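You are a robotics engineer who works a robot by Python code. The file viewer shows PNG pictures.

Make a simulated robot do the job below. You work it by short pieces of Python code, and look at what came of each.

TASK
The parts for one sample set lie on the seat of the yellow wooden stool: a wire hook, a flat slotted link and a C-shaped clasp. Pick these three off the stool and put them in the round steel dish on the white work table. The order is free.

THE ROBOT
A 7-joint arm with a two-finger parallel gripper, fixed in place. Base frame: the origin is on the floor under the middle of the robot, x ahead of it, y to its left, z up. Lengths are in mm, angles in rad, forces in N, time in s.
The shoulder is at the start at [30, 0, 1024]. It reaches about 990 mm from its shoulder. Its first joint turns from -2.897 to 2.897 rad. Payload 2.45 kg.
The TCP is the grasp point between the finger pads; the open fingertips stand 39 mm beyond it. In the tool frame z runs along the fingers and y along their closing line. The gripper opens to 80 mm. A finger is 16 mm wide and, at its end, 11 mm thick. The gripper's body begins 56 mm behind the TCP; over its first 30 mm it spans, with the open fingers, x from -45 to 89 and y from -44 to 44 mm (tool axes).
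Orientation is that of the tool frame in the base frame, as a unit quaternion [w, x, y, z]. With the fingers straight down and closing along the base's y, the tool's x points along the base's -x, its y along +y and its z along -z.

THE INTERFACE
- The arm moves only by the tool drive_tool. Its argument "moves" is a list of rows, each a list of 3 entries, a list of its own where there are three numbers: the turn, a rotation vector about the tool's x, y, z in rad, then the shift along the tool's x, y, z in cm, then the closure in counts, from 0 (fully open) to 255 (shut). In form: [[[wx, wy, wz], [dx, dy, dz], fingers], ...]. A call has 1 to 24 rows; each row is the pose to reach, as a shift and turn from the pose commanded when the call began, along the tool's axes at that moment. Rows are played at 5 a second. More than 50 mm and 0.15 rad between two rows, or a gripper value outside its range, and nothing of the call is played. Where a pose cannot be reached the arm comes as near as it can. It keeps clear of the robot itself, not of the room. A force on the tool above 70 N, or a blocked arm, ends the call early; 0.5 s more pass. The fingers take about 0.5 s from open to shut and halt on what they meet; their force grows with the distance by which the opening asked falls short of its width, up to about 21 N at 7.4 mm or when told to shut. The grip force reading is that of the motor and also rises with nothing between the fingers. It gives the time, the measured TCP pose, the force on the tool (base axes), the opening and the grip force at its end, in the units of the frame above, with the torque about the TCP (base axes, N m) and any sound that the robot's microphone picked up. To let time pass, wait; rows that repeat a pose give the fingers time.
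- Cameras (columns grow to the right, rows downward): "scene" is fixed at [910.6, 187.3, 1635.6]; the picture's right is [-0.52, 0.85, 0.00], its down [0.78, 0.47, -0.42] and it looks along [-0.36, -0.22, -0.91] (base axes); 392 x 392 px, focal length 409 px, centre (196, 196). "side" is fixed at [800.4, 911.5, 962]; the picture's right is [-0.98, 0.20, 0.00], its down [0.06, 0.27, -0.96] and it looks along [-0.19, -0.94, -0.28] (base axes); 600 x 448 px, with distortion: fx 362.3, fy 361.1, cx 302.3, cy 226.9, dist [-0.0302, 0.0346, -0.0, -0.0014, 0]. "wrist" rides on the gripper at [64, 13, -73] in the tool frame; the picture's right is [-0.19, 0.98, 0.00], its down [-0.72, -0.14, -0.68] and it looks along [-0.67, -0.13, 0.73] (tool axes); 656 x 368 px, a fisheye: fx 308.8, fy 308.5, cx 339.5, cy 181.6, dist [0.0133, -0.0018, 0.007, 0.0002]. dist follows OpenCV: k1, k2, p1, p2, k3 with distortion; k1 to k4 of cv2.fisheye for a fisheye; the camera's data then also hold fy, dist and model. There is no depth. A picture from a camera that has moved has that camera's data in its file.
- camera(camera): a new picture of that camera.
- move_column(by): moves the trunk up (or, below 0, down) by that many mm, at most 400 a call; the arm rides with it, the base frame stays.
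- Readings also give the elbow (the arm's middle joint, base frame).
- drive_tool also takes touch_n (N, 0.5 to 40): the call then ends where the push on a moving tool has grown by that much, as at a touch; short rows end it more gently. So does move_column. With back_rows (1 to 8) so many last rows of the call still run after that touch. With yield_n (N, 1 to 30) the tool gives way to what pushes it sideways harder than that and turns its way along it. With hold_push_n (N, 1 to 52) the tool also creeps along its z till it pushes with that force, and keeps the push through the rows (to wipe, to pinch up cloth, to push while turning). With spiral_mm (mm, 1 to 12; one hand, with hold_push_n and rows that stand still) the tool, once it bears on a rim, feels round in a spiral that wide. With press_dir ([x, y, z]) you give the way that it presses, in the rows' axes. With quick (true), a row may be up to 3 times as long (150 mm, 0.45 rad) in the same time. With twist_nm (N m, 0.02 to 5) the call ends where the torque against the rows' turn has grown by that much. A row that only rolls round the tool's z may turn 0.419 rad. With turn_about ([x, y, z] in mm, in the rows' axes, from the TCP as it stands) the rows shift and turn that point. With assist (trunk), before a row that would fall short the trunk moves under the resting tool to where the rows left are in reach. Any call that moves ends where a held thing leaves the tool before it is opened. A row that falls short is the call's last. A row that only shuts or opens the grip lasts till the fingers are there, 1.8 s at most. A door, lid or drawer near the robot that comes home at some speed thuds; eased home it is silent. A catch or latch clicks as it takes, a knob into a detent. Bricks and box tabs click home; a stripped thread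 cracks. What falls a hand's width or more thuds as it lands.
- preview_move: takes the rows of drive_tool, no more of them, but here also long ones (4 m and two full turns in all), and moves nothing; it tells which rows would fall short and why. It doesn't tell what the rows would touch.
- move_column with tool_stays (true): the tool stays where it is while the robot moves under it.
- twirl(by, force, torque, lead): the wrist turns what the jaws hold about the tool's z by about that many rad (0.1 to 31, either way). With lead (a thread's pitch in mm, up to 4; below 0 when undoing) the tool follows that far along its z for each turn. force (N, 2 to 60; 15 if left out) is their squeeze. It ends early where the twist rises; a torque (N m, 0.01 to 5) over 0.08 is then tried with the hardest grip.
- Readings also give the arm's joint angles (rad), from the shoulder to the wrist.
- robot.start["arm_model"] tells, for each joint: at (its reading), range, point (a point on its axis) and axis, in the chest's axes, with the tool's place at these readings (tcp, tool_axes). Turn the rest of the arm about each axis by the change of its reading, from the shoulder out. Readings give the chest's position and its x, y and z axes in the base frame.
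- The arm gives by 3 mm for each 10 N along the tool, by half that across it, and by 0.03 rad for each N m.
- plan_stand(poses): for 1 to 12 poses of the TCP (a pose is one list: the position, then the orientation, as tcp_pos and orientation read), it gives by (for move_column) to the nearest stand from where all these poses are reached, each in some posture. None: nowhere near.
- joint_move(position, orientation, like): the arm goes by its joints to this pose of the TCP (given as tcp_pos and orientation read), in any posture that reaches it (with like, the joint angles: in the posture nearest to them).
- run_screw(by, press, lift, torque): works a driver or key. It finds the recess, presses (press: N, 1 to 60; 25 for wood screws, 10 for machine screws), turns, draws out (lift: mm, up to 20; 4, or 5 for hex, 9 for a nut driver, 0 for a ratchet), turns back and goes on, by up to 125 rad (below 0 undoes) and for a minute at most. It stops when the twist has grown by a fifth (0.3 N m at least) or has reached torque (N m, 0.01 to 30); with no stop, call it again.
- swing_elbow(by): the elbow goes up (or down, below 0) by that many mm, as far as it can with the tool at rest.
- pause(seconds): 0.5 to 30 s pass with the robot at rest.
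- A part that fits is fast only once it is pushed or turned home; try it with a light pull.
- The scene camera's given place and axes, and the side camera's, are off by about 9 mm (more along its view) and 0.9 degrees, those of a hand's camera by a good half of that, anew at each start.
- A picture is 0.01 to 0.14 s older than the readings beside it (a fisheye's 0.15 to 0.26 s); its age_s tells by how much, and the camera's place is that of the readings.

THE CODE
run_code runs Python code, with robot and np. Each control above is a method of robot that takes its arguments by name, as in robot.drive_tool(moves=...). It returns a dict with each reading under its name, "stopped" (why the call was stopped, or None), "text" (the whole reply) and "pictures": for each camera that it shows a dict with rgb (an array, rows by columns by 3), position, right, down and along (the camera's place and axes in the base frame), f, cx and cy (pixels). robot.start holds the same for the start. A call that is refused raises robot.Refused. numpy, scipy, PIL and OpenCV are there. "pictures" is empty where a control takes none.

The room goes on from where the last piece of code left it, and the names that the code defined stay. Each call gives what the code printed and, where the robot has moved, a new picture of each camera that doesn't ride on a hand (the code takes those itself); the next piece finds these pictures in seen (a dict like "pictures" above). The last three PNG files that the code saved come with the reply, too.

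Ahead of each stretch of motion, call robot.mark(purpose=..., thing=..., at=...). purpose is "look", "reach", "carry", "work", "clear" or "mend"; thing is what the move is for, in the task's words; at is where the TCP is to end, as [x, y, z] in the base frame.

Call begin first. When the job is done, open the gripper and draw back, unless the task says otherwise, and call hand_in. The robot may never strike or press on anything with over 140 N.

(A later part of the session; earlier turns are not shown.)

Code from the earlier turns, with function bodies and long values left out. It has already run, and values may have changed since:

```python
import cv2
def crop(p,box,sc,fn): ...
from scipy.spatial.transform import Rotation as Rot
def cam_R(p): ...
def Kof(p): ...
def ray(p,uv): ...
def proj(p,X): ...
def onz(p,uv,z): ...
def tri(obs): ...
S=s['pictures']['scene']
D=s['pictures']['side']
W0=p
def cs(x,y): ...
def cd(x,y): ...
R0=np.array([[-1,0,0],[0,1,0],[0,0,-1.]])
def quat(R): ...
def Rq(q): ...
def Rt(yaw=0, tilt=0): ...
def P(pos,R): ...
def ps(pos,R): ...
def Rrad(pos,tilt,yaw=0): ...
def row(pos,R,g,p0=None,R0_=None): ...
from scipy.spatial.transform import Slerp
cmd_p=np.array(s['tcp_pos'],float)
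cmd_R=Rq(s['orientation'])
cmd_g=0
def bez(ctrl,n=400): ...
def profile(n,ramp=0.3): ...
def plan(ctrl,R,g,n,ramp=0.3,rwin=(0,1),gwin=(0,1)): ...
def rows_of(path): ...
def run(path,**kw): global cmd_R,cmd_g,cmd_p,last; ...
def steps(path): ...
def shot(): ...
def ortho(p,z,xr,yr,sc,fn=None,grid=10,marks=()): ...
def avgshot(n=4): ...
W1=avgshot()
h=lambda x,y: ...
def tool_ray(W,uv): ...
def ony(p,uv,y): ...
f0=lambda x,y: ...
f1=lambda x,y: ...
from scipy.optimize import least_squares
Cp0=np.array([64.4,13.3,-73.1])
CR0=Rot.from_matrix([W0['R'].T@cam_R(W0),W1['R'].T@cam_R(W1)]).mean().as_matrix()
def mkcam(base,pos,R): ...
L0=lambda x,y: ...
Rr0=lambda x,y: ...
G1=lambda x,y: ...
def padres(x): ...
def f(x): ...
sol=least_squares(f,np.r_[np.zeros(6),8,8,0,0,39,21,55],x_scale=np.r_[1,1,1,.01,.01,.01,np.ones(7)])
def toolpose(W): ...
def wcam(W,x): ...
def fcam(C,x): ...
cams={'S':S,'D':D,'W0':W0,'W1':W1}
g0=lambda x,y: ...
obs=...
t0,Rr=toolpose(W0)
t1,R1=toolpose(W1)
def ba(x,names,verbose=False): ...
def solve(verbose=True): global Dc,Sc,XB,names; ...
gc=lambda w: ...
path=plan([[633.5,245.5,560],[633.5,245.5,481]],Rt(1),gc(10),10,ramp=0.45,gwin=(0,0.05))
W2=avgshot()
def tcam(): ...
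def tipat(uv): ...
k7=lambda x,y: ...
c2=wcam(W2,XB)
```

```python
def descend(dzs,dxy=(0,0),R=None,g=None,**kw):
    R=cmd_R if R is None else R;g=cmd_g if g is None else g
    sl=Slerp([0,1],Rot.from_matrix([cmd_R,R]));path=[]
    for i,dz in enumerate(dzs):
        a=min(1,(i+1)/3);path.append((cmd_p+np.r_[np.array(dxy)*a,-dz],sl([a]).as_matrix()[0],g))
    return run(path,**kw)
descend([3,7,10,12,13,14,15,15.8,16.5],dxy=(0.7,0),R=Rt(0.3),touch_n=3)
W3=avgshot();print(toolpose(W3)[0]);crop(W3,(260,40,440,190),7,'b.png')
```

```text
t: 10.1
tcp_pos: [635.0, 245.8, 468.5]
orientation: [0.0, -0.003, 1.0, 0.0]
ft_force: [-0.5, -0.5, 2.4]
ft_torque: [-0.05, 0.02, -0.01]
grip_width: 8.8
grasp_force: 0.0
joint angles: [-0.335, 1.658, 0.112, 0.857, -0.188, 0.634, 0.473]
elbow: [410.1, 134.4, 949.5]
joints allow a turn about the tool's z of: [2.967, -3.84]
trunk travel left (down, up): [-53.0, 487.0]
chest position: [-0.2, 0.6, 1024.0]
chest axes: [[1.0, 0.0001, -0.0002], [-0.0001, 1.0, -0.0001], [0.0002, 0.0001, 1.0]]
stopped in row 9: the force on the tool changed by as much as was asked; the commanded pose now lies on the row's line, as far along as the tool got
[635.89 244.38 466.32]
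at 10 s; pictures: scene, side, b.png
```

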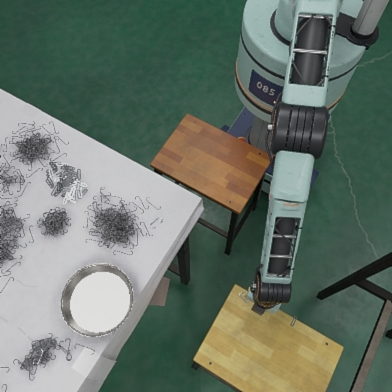

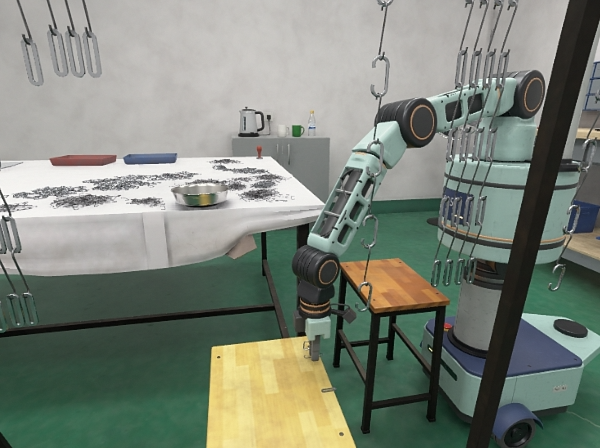

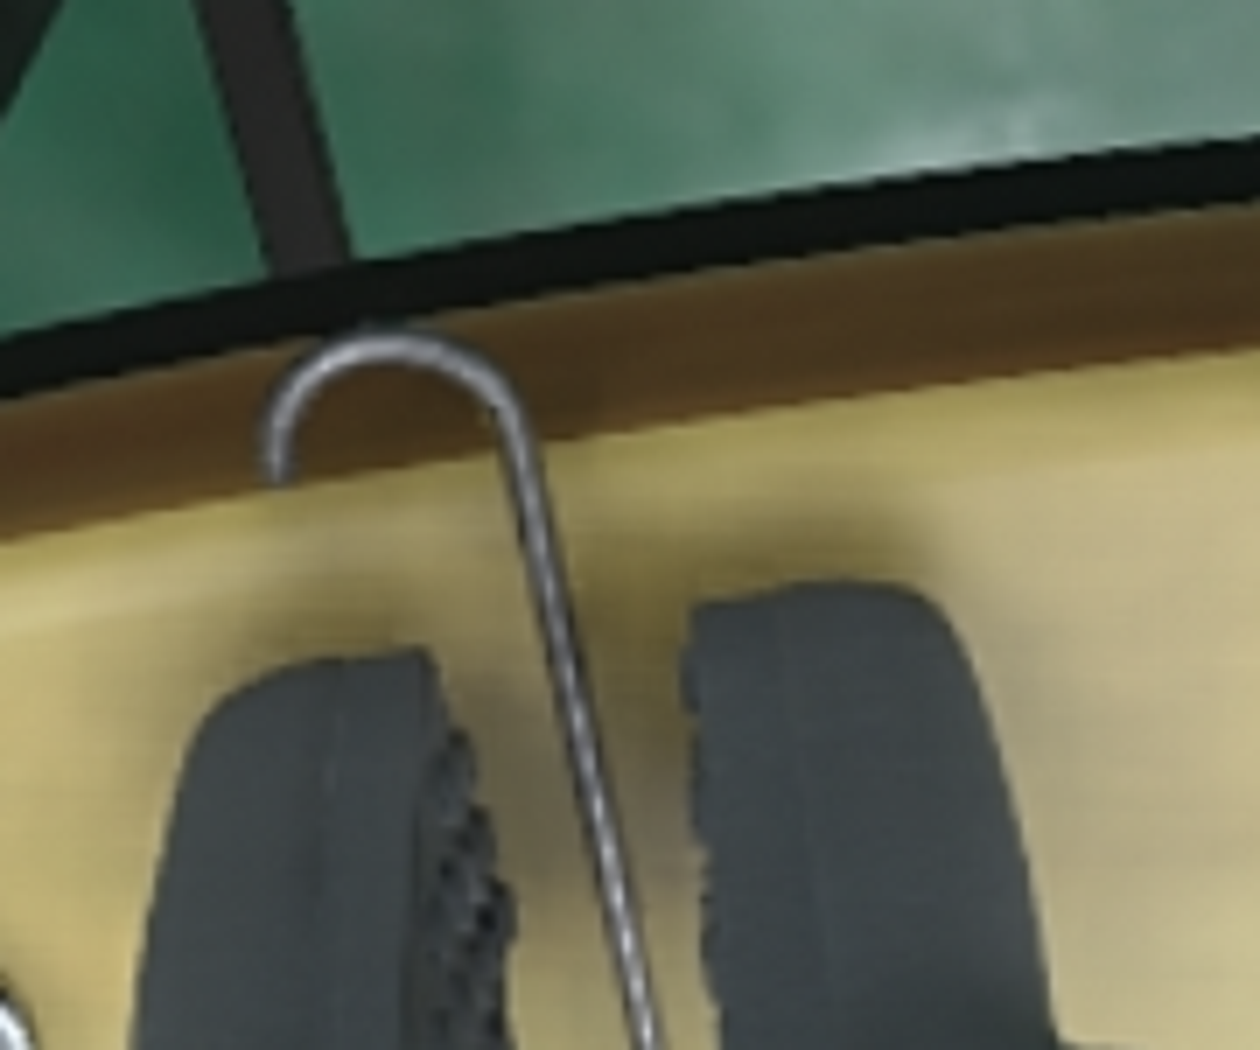

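```python
cmd_p=np.array([634.2,245.5,466.3]);cmd_R=Rt(0.3)
run([(cmd_p+[0,0,-1.5],cmd_R,gc(6)),(cmd_p+[0,0,-2.3],cmd_R,255),(cmd_p+[0,0,-2.3],cmd_R,255)])
W4=avgshot();print(toolpose(W4)[0]);crop(W4,(260,40,440,220),6,'b.png')
```

```text
t: 11.1
tcp_pos: [636.0, 245.5, 465.5]
orientation: [-0.001, -0.003, 1.0, 0.0]
ft_force: [-0.6, 0.3, 2.2]
ft_torque: [-0.02, -0.02, 0.01]
grip_width: 0.0
grasp_force: 16.1
joint angles: [-0.335, 1.663, 0.112, 0.85, -0.188, 0.637, 0.471]
elbow: [405.8, 134.4, 947.8]
joints allow a turn about the tool's z of: [2.967, -3.84]
trunk travel left (down, up): [-53.0, 487.0]
chest position: [-0.3, 0.6, 1024.0]
chest axes: [[1.0, 0.0001, -0.0002], [-0.0001, 1.0, -0.0001], [0.0002, 0.0001, 1.0]]
[636.29 244.83 465.41]
at 11 s; pictures: scene, side, b.png
```

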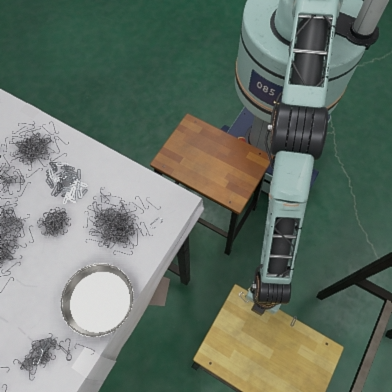

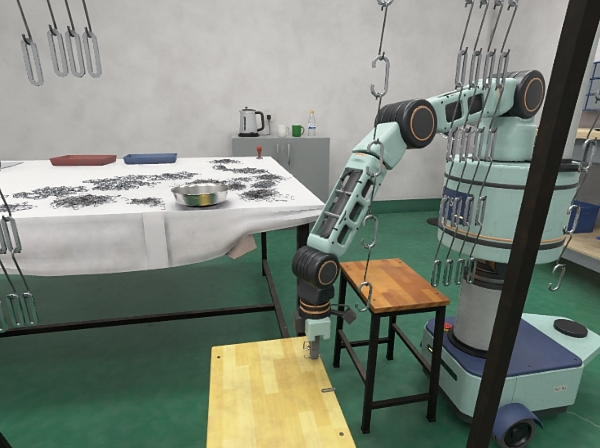

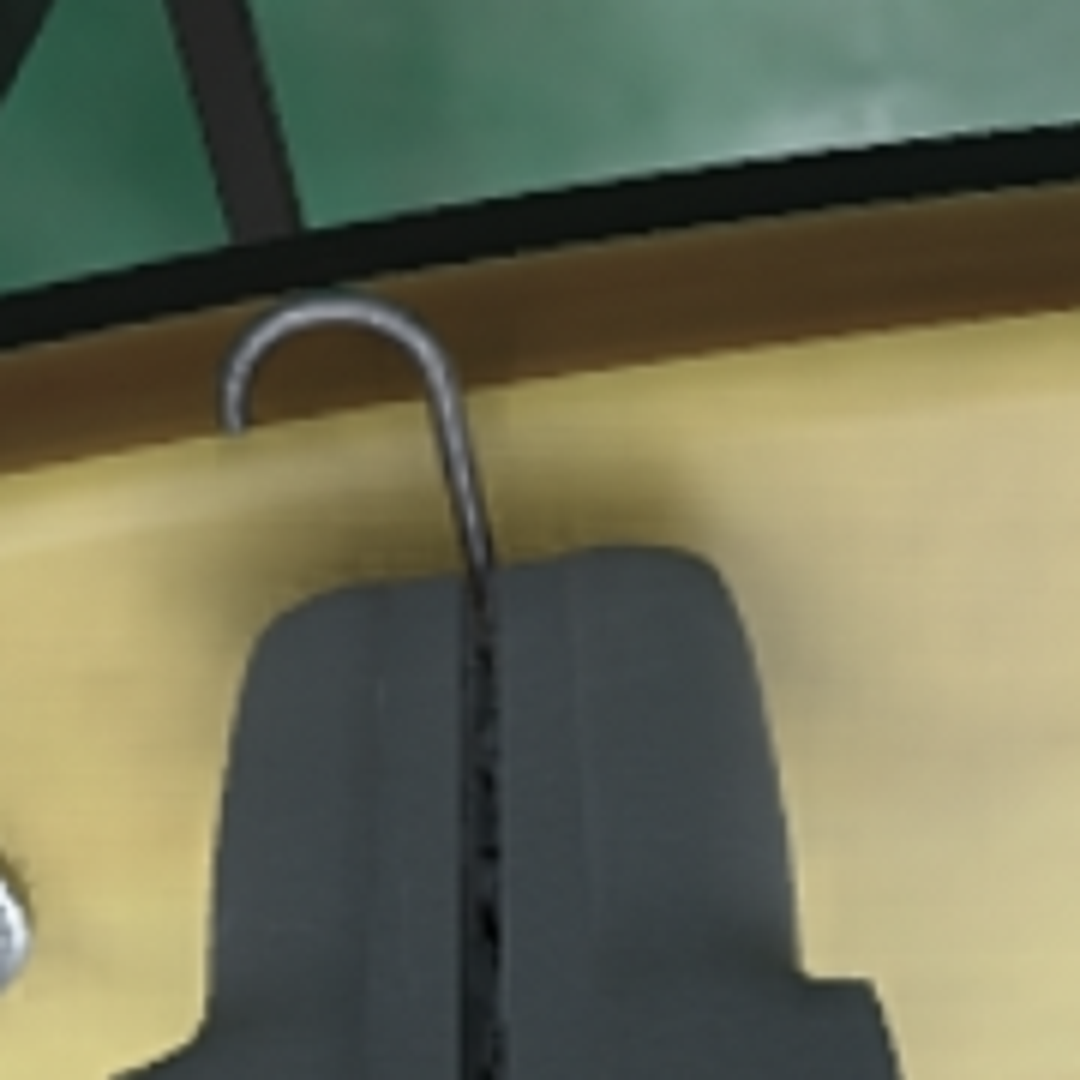

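```python
sd_=lambda x,y:(50+x/10-.5,250+y/10-.5);dd_=lambda x,y:(160+x/12-.5,170+y/12-.5)
rimS=[sd_(*q) for q in [(108,540),(150,375),(300,200),(510,128),(680,170),(790,290),(838,460),(800,630),(660,800),(450,868),(280,830),(150,700)]]
botS=[sd_(*q) for q in [(200,540),(250,375),(370,265),(530,217),(680,262),(770,360),(802,480),(760,640),(640,770),(470,828),(320,780),(230,670)]]
def circ(P_):
    A=np.c_[2*P_[:,:2],np.ones(len(P_))];c=np.linalg.lstsq(A,(P_[:,:2]**2).sum(1),rcond=None)[0];return c[:2],np.sqrt(c[2]+c[:2]@c[:2])
for z in (780,785,790,795):
    c,r=circ(onz(Sc,rimS,z));q=proj(Dc,[[c[0],c[1]+r,z],[c[0],c[1]-r,z],[c[0]+r,c[1],z],[c[0]-r,c[1],z]]);print(z,c,r,((q+.5-[160,170])*12).round().tolist())
for z in (745,750,755):
    c,r=circ(onz(Sc,botS,z));q=proj(Dc,[c[0],c[1]+r,z]);print(z,c,r,((q+.5-[160,170])*12).round())
print('table corner',tri([(Sc,(200.8,197.2)),(Dc,(324.5,204))]))
robot.mark(purpose='carry',thing='wire hook',at=[860,-58,772])
run(plan([cmd_p+[1,0,35]],cmd_R,255,5,ramp=0.5))
W5=avgshot();crop(W5,(260,40,440,220),6,'b.png')
```

```text
780 [873.57 -61.09] 74.78539543083097 [[460.0, 293.0], [503.0, 165.0], [125.0, 236.0], [831.0, 213.0]]
785 [873.79 -59.62] 74.34825334344556 [[457.0, 270.0], [500.0, 146.0], [123.0, 215.0], [827.0, 192.0]]
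790 [874.   -58.15] 73.91111125605515 [[453.0, 246.0], [497.0, 126.0], [120.0, 193.0], [822.0, 171.0]]
795 [874.21 -56.68] 73.47396916866916 [[450.0, 223.0], [494.0, 106.0], [118.0, 171.0], [818.0, 150.0]]
745 [873.69 -63.7 ] 63.78545527763087 [477. 445.]
750 [873.89 -62.27] 63.427266988639126 [474. 422.]
755 [874.1  -60.84] 63.06907869964478 [470. 400.]
table corner (array([549.64,  -2.44, 737.22]), [0.1, 0.1])
t: 12.0
tcp_pos: [634.7, 245.5, 478.9]
orientation: [0.0, -0.003, 1.0, 0.0]
ft_force: [0.1, -1.0, -0.3]
ft_torque: [-0.02, 0.02, 0.03]
grip_width: 0.0
grasp_force: 21.5
joint angles: [-0.333, 1.623, 0.11, 0.899, -0.188, 0.627, 0.475]
elbow: [411.4, 139.6, 962.5]
joints allow a turn about the tool's z of: [2.967, -3.84]
trunk travel left (down, up): [-53.0, 487.0]
chest position: [-0.1, 0.6, 1024.0]
chest axes: [[1.0, 0.0001, -0.0004], [-0.0001, 1.0, -0.0001], [0.0004, 0.0001, 1.0]]
stopped in row 3: the held thing left the tool; the commanded pose is now the measured one
at 12 s; pictures: scene, side, b.png
```

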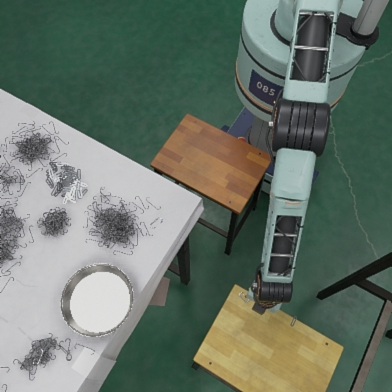

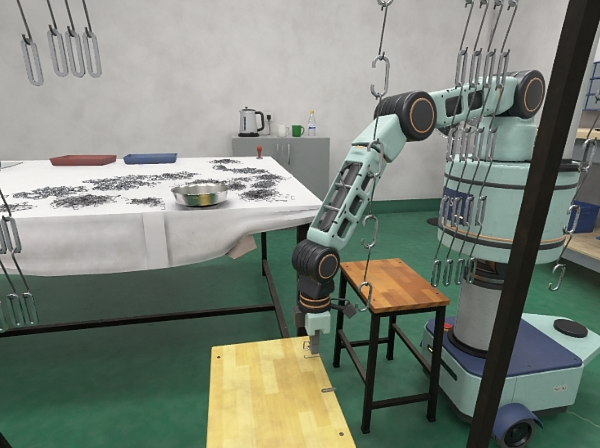

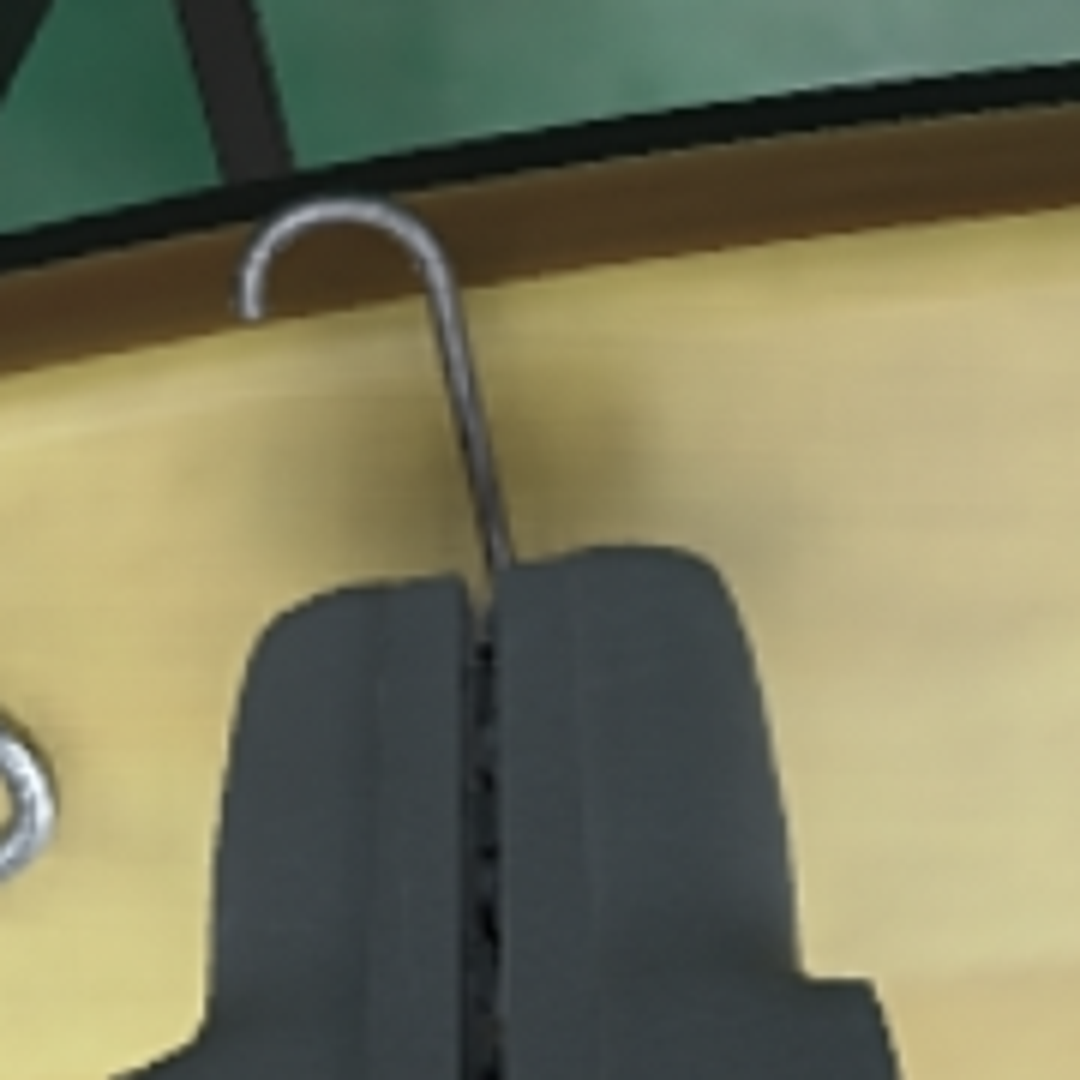

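```python
def relpose(Wa,Wb,za,box=((628,720),(168,340)),verbose=False):
    # pose of picture b against picture a by aligning the seat's texture; za: seat height in a's reading
    ca=wcam(Wa,XB);tb,Rb=toolpose(Wb)
    xs=np.arange(box[0][0]-12,box[0][1],0.6);ys=np.arange(box[1][0]-12,box[1][1]+30,0.6);Y,X=np.meshgrid(ys,xs);G=np.c_[X.ravel(),Y.ravel(),np.full(X.size,za)]
    G=G[(G[:,0]>618.5)&(G[:,1]>158)]
    def prep(W,sg):
        g=np.log(W['rgb'].astype(np.float32)+20);g=g[...,0]+0.5*g[...,2];return cv2.GaussianBlur(g,(0,0),sg)-cv2.GaussianBlur(g,(0,0),sg*3)
    def camb(x):
        R=Rot.from_rotvec(x[3:]*0.01).as_matrix()@Rb;t=tb+x[:3];c=tcam();return mkcam(Wb,t+R@c['position'],R@cam_R(c))
    ua=proj(ca,G);ub=proj(camb(np.zeros(6)),G)
    def ok(u,w): return (u[:,0]>10)&(u[:,0]<640)&(u[:,1]>8)&(u[:,1]<358)&~((u[:,0]>262-2.2*w-(u[:,1]-110)*.2)&(u[:,0]<410+2.2*w+(u[:,1]-110)*.3)&(u[:,1]>105))
    m=ok(ua,Wa['w'])&ok(ub,Wb['w']);G=G[m];ua=ua[m]
    from scipy.ndimage import map_coordinates as mc
    x=np.zeros(6)
    for sg in (3,1.2):
        A=mc(prep(Wa,sg),ua[:,::-1].T,order=1);Bi=prep(Wb,sg)
        r=least_squares(lambda x:mc(Bi,proj(camb(x-10),G)[:,::-1].T,order=1)-A,x+10,diff_step=0.003,loss='soft_l1',f_scale=0.02,max_nfev=25);x=r.x-10
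    return tb+x[:3],np.degrees(Rot.from_matrix(Rot.from_rotvec(x[3:]*0.01).as_matrix()@Rb@R0.T).as_rotvec())
for n,W in (('W2',W2),('touch',W3),('shut',W4),('now',W5)): print(n,*relpose(W2,W,448.9))
k6=lambda x,y:(260+x/6-.5,40+y/6-.5)
print('touch tips',tipat(k7(428,648)),tipat(k7(694,606)));print('shut tips',tipat(k6(462,575)),tipat(k6(495,568)))
ortho(wcam(W5,XB),449,(595,680),(165,285),10,'c.png')
```

```text
W2 [635.71 244.73 479.41] [-0.08 -0.08  0.92]
touch [636.35 244.75 464.29] [-0.02 -0.25  0.25]
shut [636.47 244.88 463.11] [-0.09 -0.11  0.2 ]
now [633.99 246.54 478.27] [-3.05 -0.96 -1.08]
touch tips [ 6.95 -5.54 17.1 ] [ 6.95  5.49 17.01]
shut tips [ 6.95 -0.88 14.1 ] [ 6.95  0.67 14.24]
at 12 s; pictures: c.png
```

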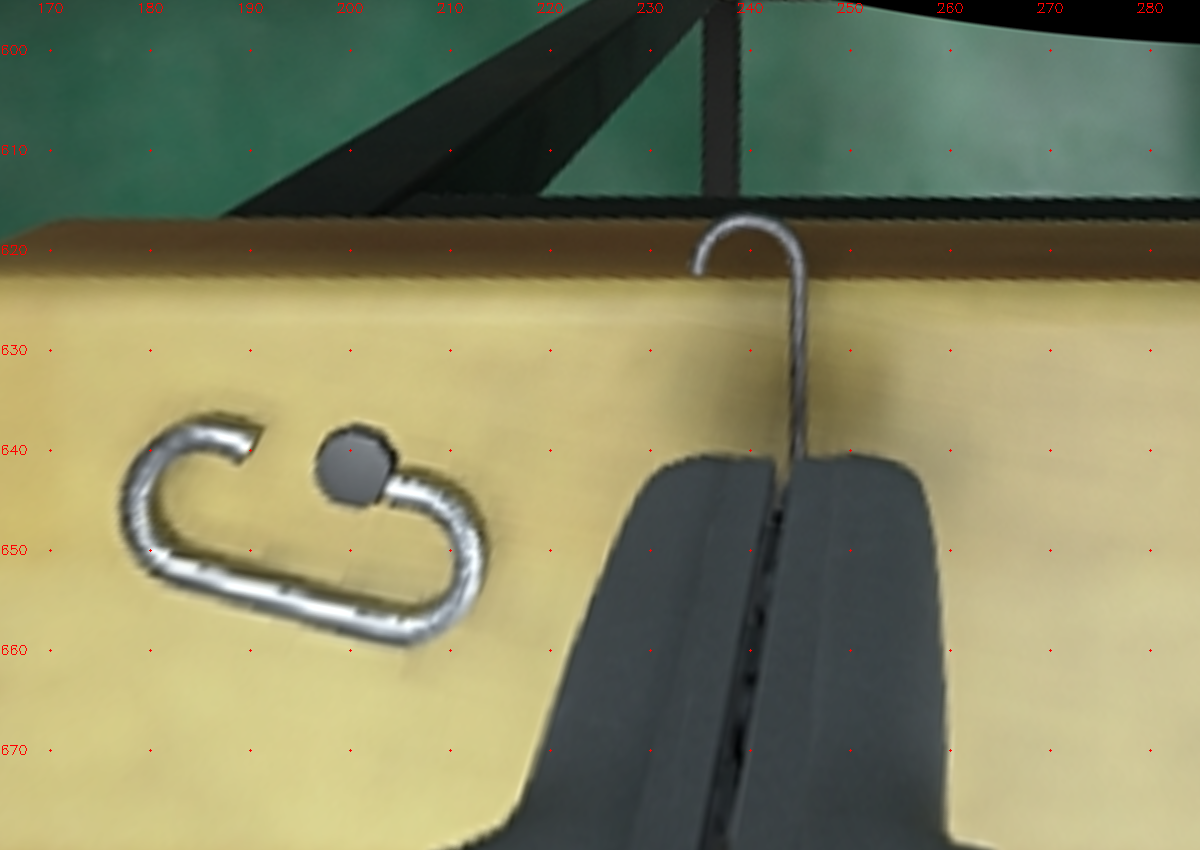

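```python
print(toolpose(W5)[0])
W6=avgshot();print(toolpose(W6)[0],relpose(W2,W6,448.9))
crop(W6,(260,40,440,220),6,'b.png');ortho(wcam(W6,XB),449,(595,680),(165,285),10,'c.png',marks=[toolpose(W6)[0]])
```

```text
[635.7  245.74 480.99]
[635.7  245.74 480.99] (array([633.99, 246.55, 478.27]), array([-3.05, -0.96, -1.08]))
at 12 s; pictures: b.png, c.png
```

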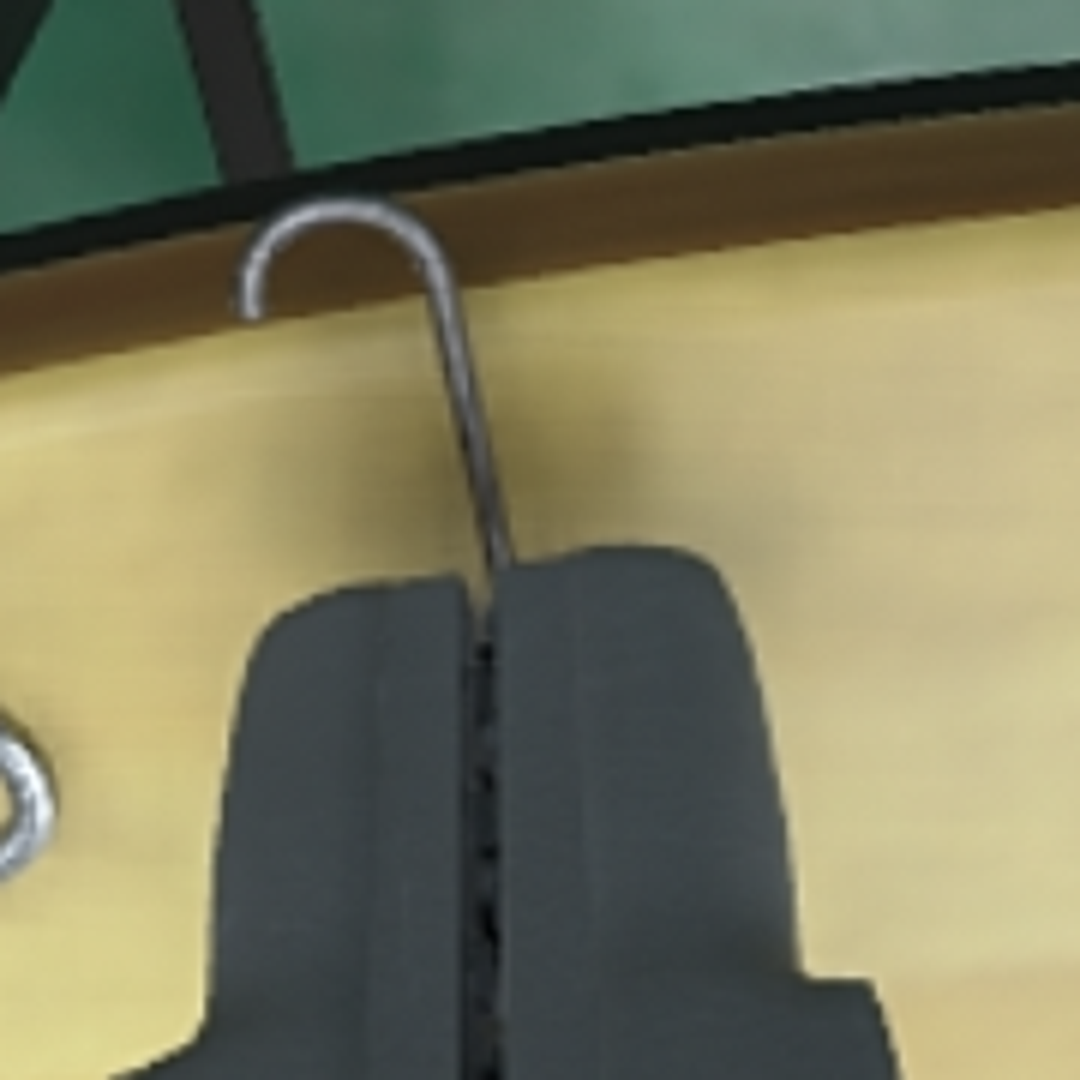

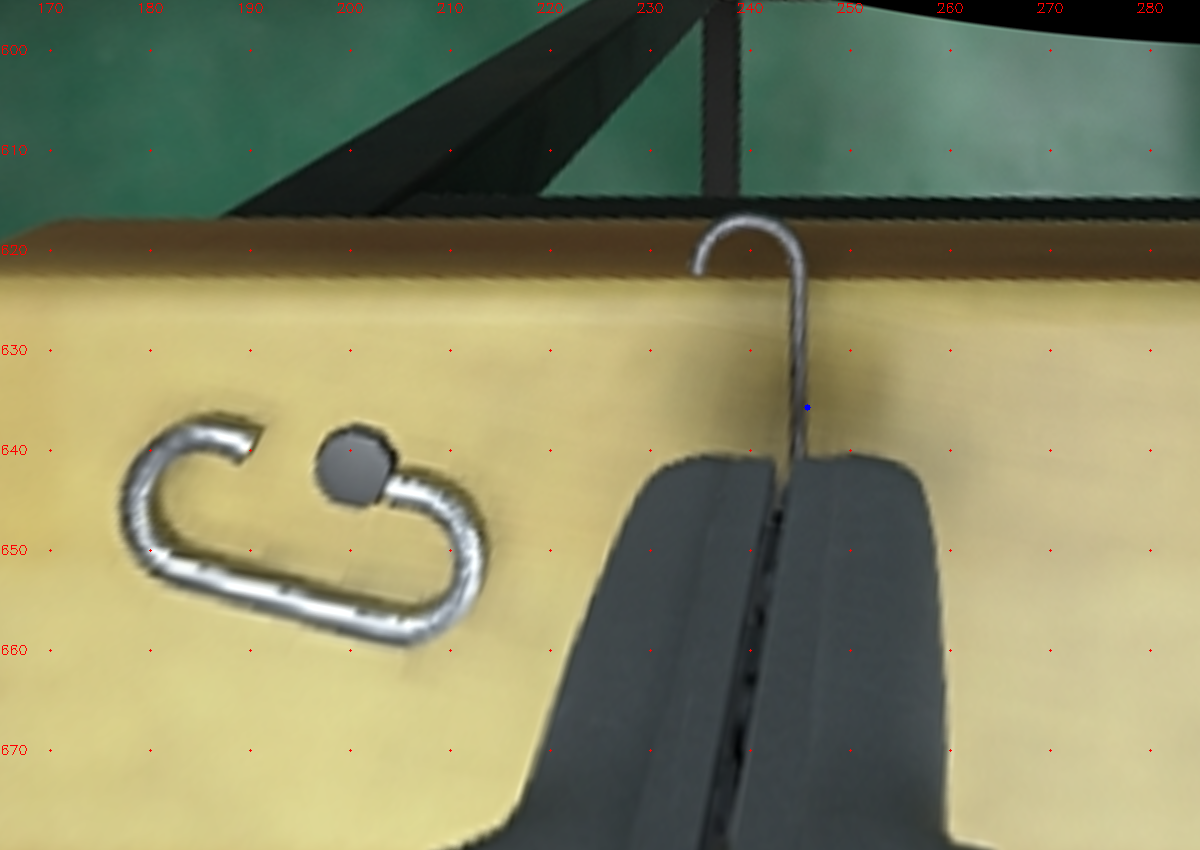

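```python
robot.mark(purpose='mend',thing='wire hook',at=[635,245,463])
last=robot.pause(seconds=0.5);print(last['text'])
W6=avgshot();print(W6['age_s'],toolpose(W6)[0],relpose(W2,W6,448.9))
crop(W6,(260,40,440,220),6,'b.png');ortho(wcam(W6,XB),449,(595,680),(165,285),10,'c.png',marks=[toolpose(W6)[0]])
```

```text
t: 12.5
tcp_pos: [634.9, 245.7, 479.2]
orientation: [-0.001, -0.003, 1.0, 0.0]
ft_force: [-0.4, -0.1, 1.0]
mean force: [-0.11, 0.05, -0.37]
ft_torque: [0.0, -0.04, -0.01]
grip_width: 0.0
grasp_force: 20.7
joint angles: [-0.333, 1.623, 0.11, 0.897, -0.188, 0.63, 0.475]
elbow: [411.4, 139.6, 962.5]
trunk travel left (down, up): [-53.0, 487.0]
chest position: [-0.1, 0.6, 1024.0]
chest axes: [[1.0, 0.0001, -0.0004], [-0.0001, 1.0, -0.0001], [0.0004, 0.0001, 1.0]]
0.22 [635.96 245.84 481.25] (array([636.93, 244.86, 476.93]), array([ 0.04, -0.27,  0.38]))
at 13 s; pictures: scene, side, b.png, c.png
```

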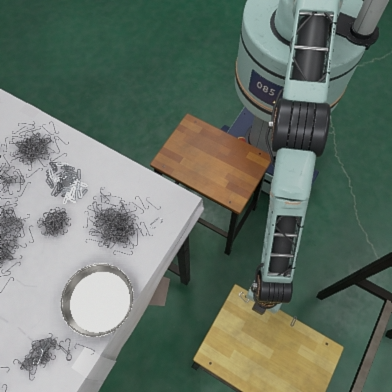

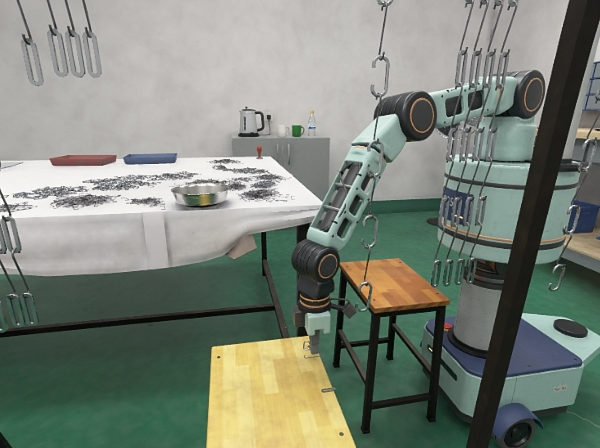

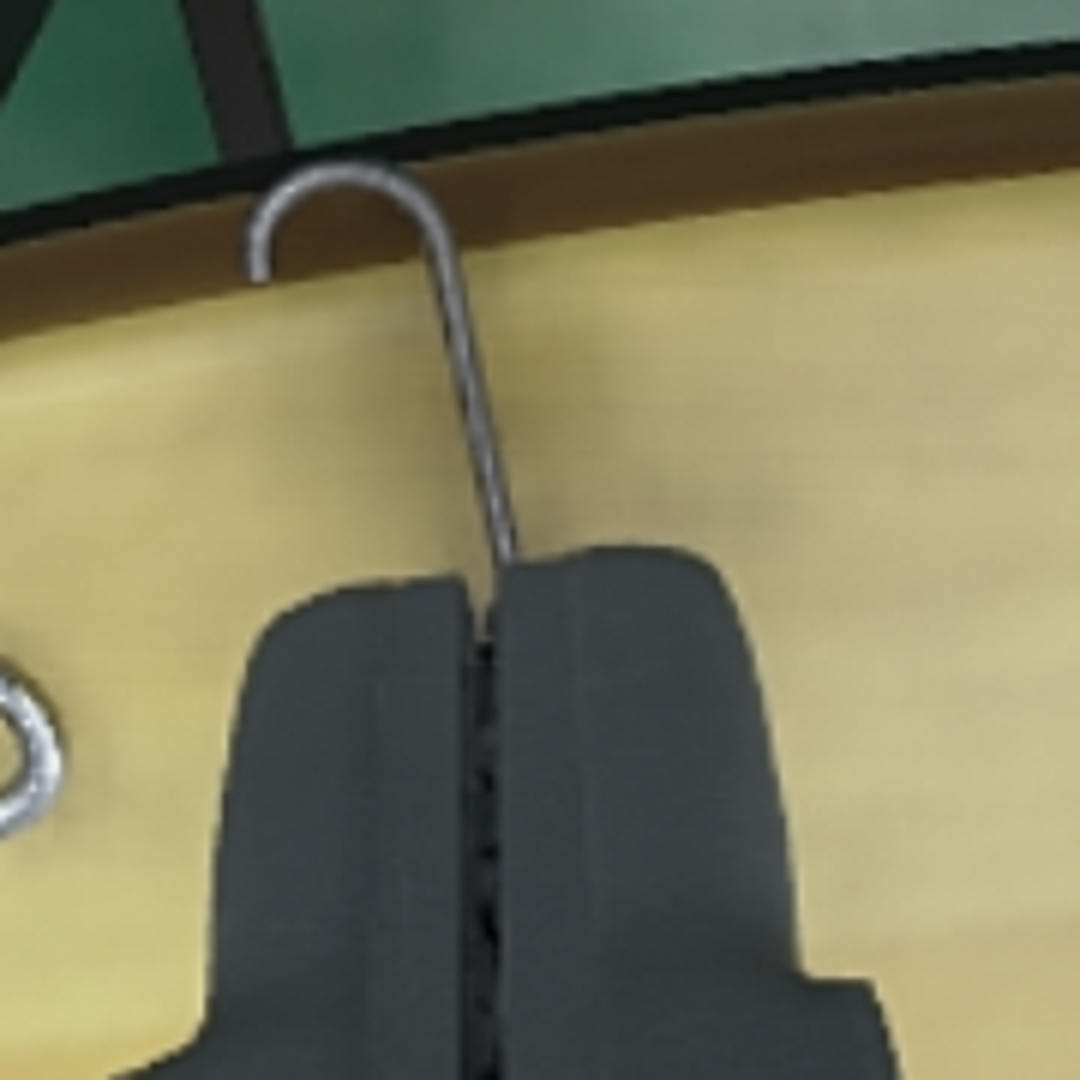

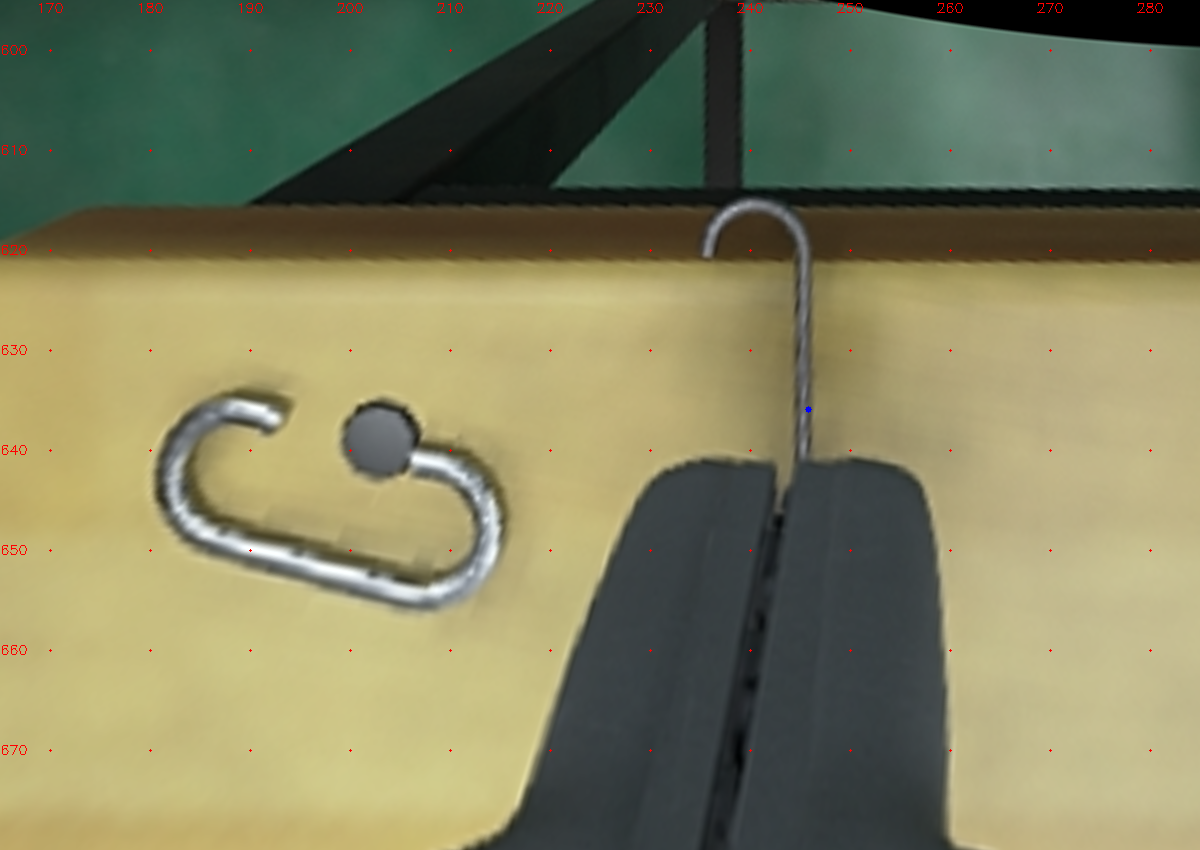

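```python
cmd_p=np.array([635,245.5,479.]);cmd_R=Rt(0.3)
descend([2,6,10,12.5,14,15,16,17,17.7,18.4],g=244,touch_n=6)
W7=avgshot();print(relpose(W2,W7,448.9));crop(W7,(260,40,440,220),6,'b.png')
```

```text
t: 14.9
tcp_pos: [637.0, 246.4, 465.4]
orientation: [-0.001, -0.003, 1.0, 0.0]
ft_force: [-0.6, 0.8, 0.5]
ft_torque: [-0.02, -0.03, -0.02]
grip_width: 1.9
grasp_force: 16.7
joint angles: [-0.335, 1.669, 0.112, 0.84, -0.187, 0.642, 0.468]
elbow: [405.0, 136.8, 946.1]
joints allow a turn about the tool's z of: [2.967, -3.84]
trunk travel left (down, up): [-53.0, 487.0]
chest position: [-0.1, 0.6, 1024.0]
chest axes: [[1.0, 0.0001, -0.0004], [-0.0001, 1.0, -0.0001], [0.0004, 0.0001, 1.0]]
stopped in row 9: the force on the tool changed by as much as was asked; the commanded pose now lies on the row's line, as far along as the tool got
(array([637.36, 244.99, 461.76]), array([-0.08, -0.09,  0.23]))
at 15 s; pictures: scene, side, b.png
```

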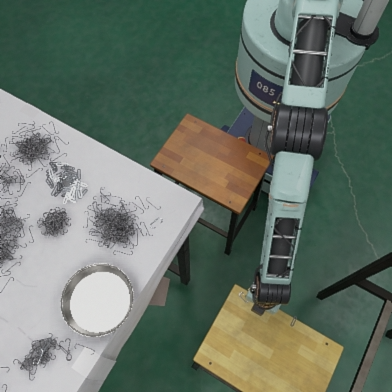

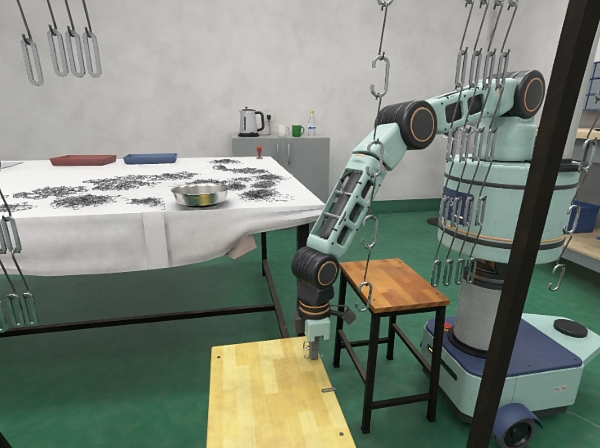

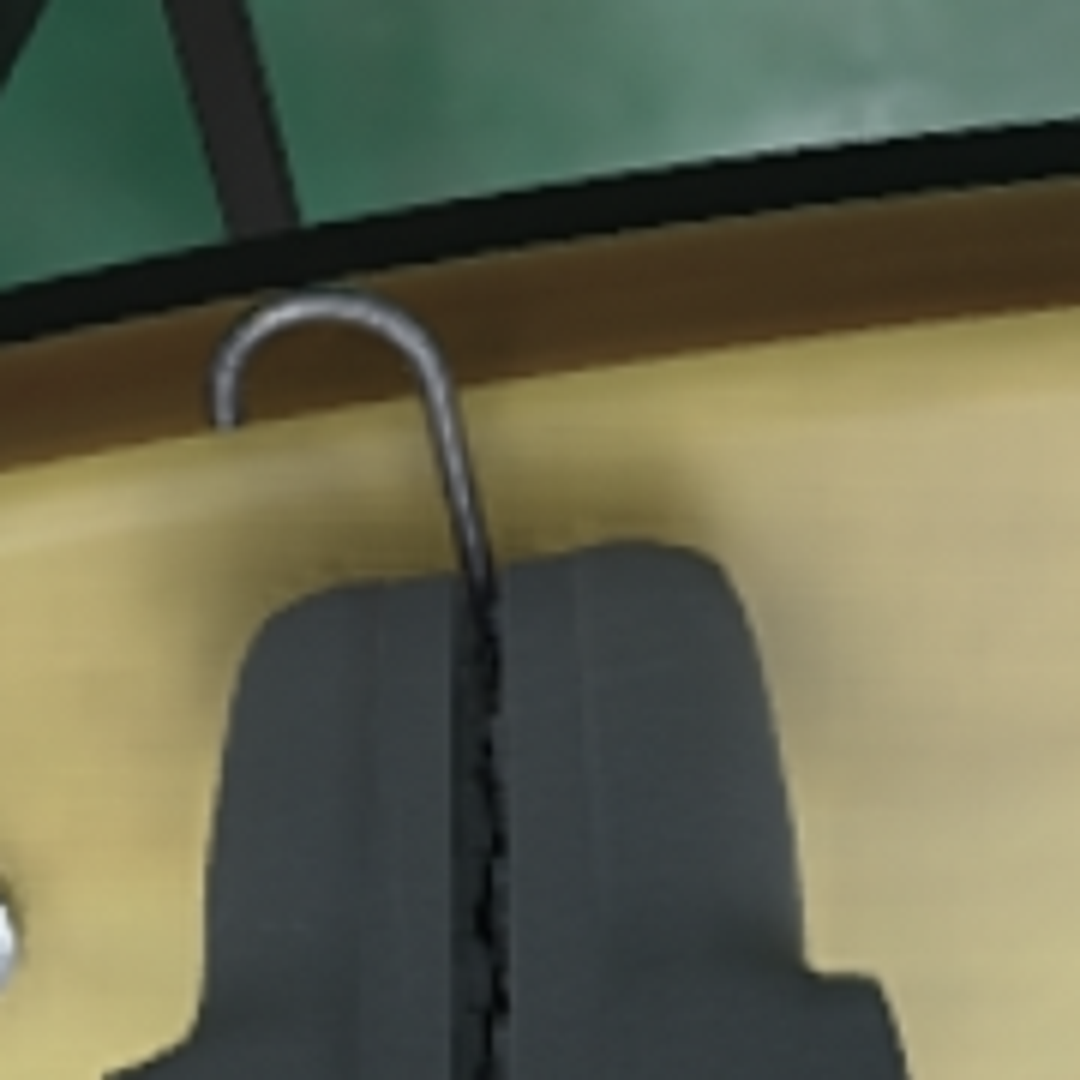

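```python
print('tips',tipat(k6(452,573)),tipat(k6(503,565)))
cmd_p=np.array([635,245.5,463.8]);cmd_R=Rt(0.3)
run([(cmd_p+[0,0,-1.2],cmd_R,255)]*3)
W8=avgshot();print(relpose(W2,W8,448.9));crop(W8,(260,40,440,220),6,'b.png')
```

```text
tips [ 6.95 -1.36 14.4 ] [ 6.95  1.05 14.39]
t: 15.6
tcp_pos: [637.3, 246.5, 465.4]
orientation: [-0.001, -0.003, 1.0, 0.0]
ft_force: [-0.2, 0.0, 0.4]
mean force: [0.1, 0.01, 0.09]
ft_torque: [0.0, 0.02, 0.01]
grip_width: 1.9
grasp_force: 16.8
joint angles: [-0.335, 1.67, 0.112, 0.836, -0.187, 0.644, 0.468]
elbow: [408.5, 137.0, 945.9]
joints allow a turn about the tool's z of: [2.967, -3.84]
trunk travel left (down, up): [-53.0, 487.0]
chest position: [-0.2, 0.6, 1024.0]
chest axes: [[1.0, 0.0001, -0.0003], [-0.0001, 1.0, -0.0001], [0.0003, 0.0001, 1.0]]
(array([637.58, 244.93, 461.77]), array([-0.08, -0.06,  0.21]))
at 16 s; pictures: scene, side, b.png
```

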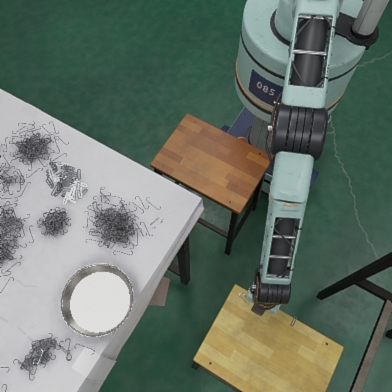

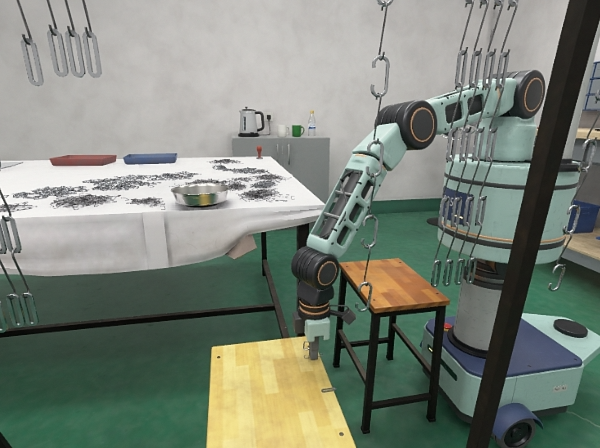

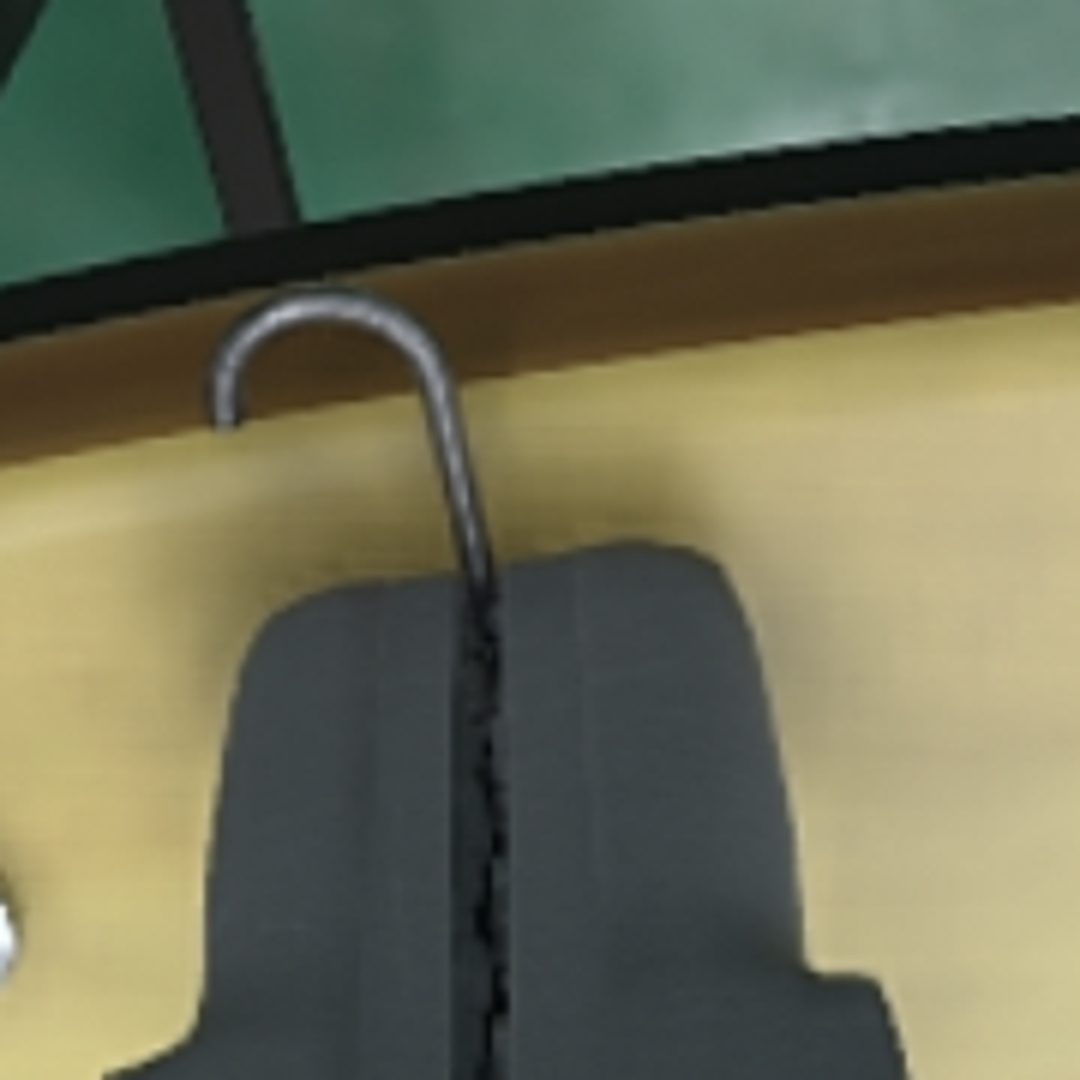

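```python
robot.mark(purpose='carry',thing='wire hook',at=[860,-62,768])
run(plan([cmd_p+[2,0,35]],cmd_R,255,5,ramp=0.5))
W9=avgshot();crop(W9,(260,40,440,220),6,'b.png')
```

```text
t: 17.0
tcp_pos: [637.8, 246.2, 498.8]
orientation: [-0.001, -0.003, 1.0, 0.0]
ft_force: [0.0, 0.2, 0.0]
ft_torque: [-0.01, 0.01, 0.01]
grip_width: 1.9
grasp_force: 16.5
joint angles: [-0.332, 1.576, 0.108, 0.946, -0.183, 0.628, 0.475]
elbow: [411.6, 136.4, 981.4]
joints allow a turn about the tool's z of: [2.967, -3.84]
trunk travel left (down, up): [-53.0, 487.0]
chest position: [-0.2, 0.6, 1024.0]
chest axes: [[1.0, 0.0001, -0.0004], [-0.0001, 1.0, -0.0001], [0.0004, 0.0001, 1.0]]
at 17 s; pictures: scene, side, b.png
```

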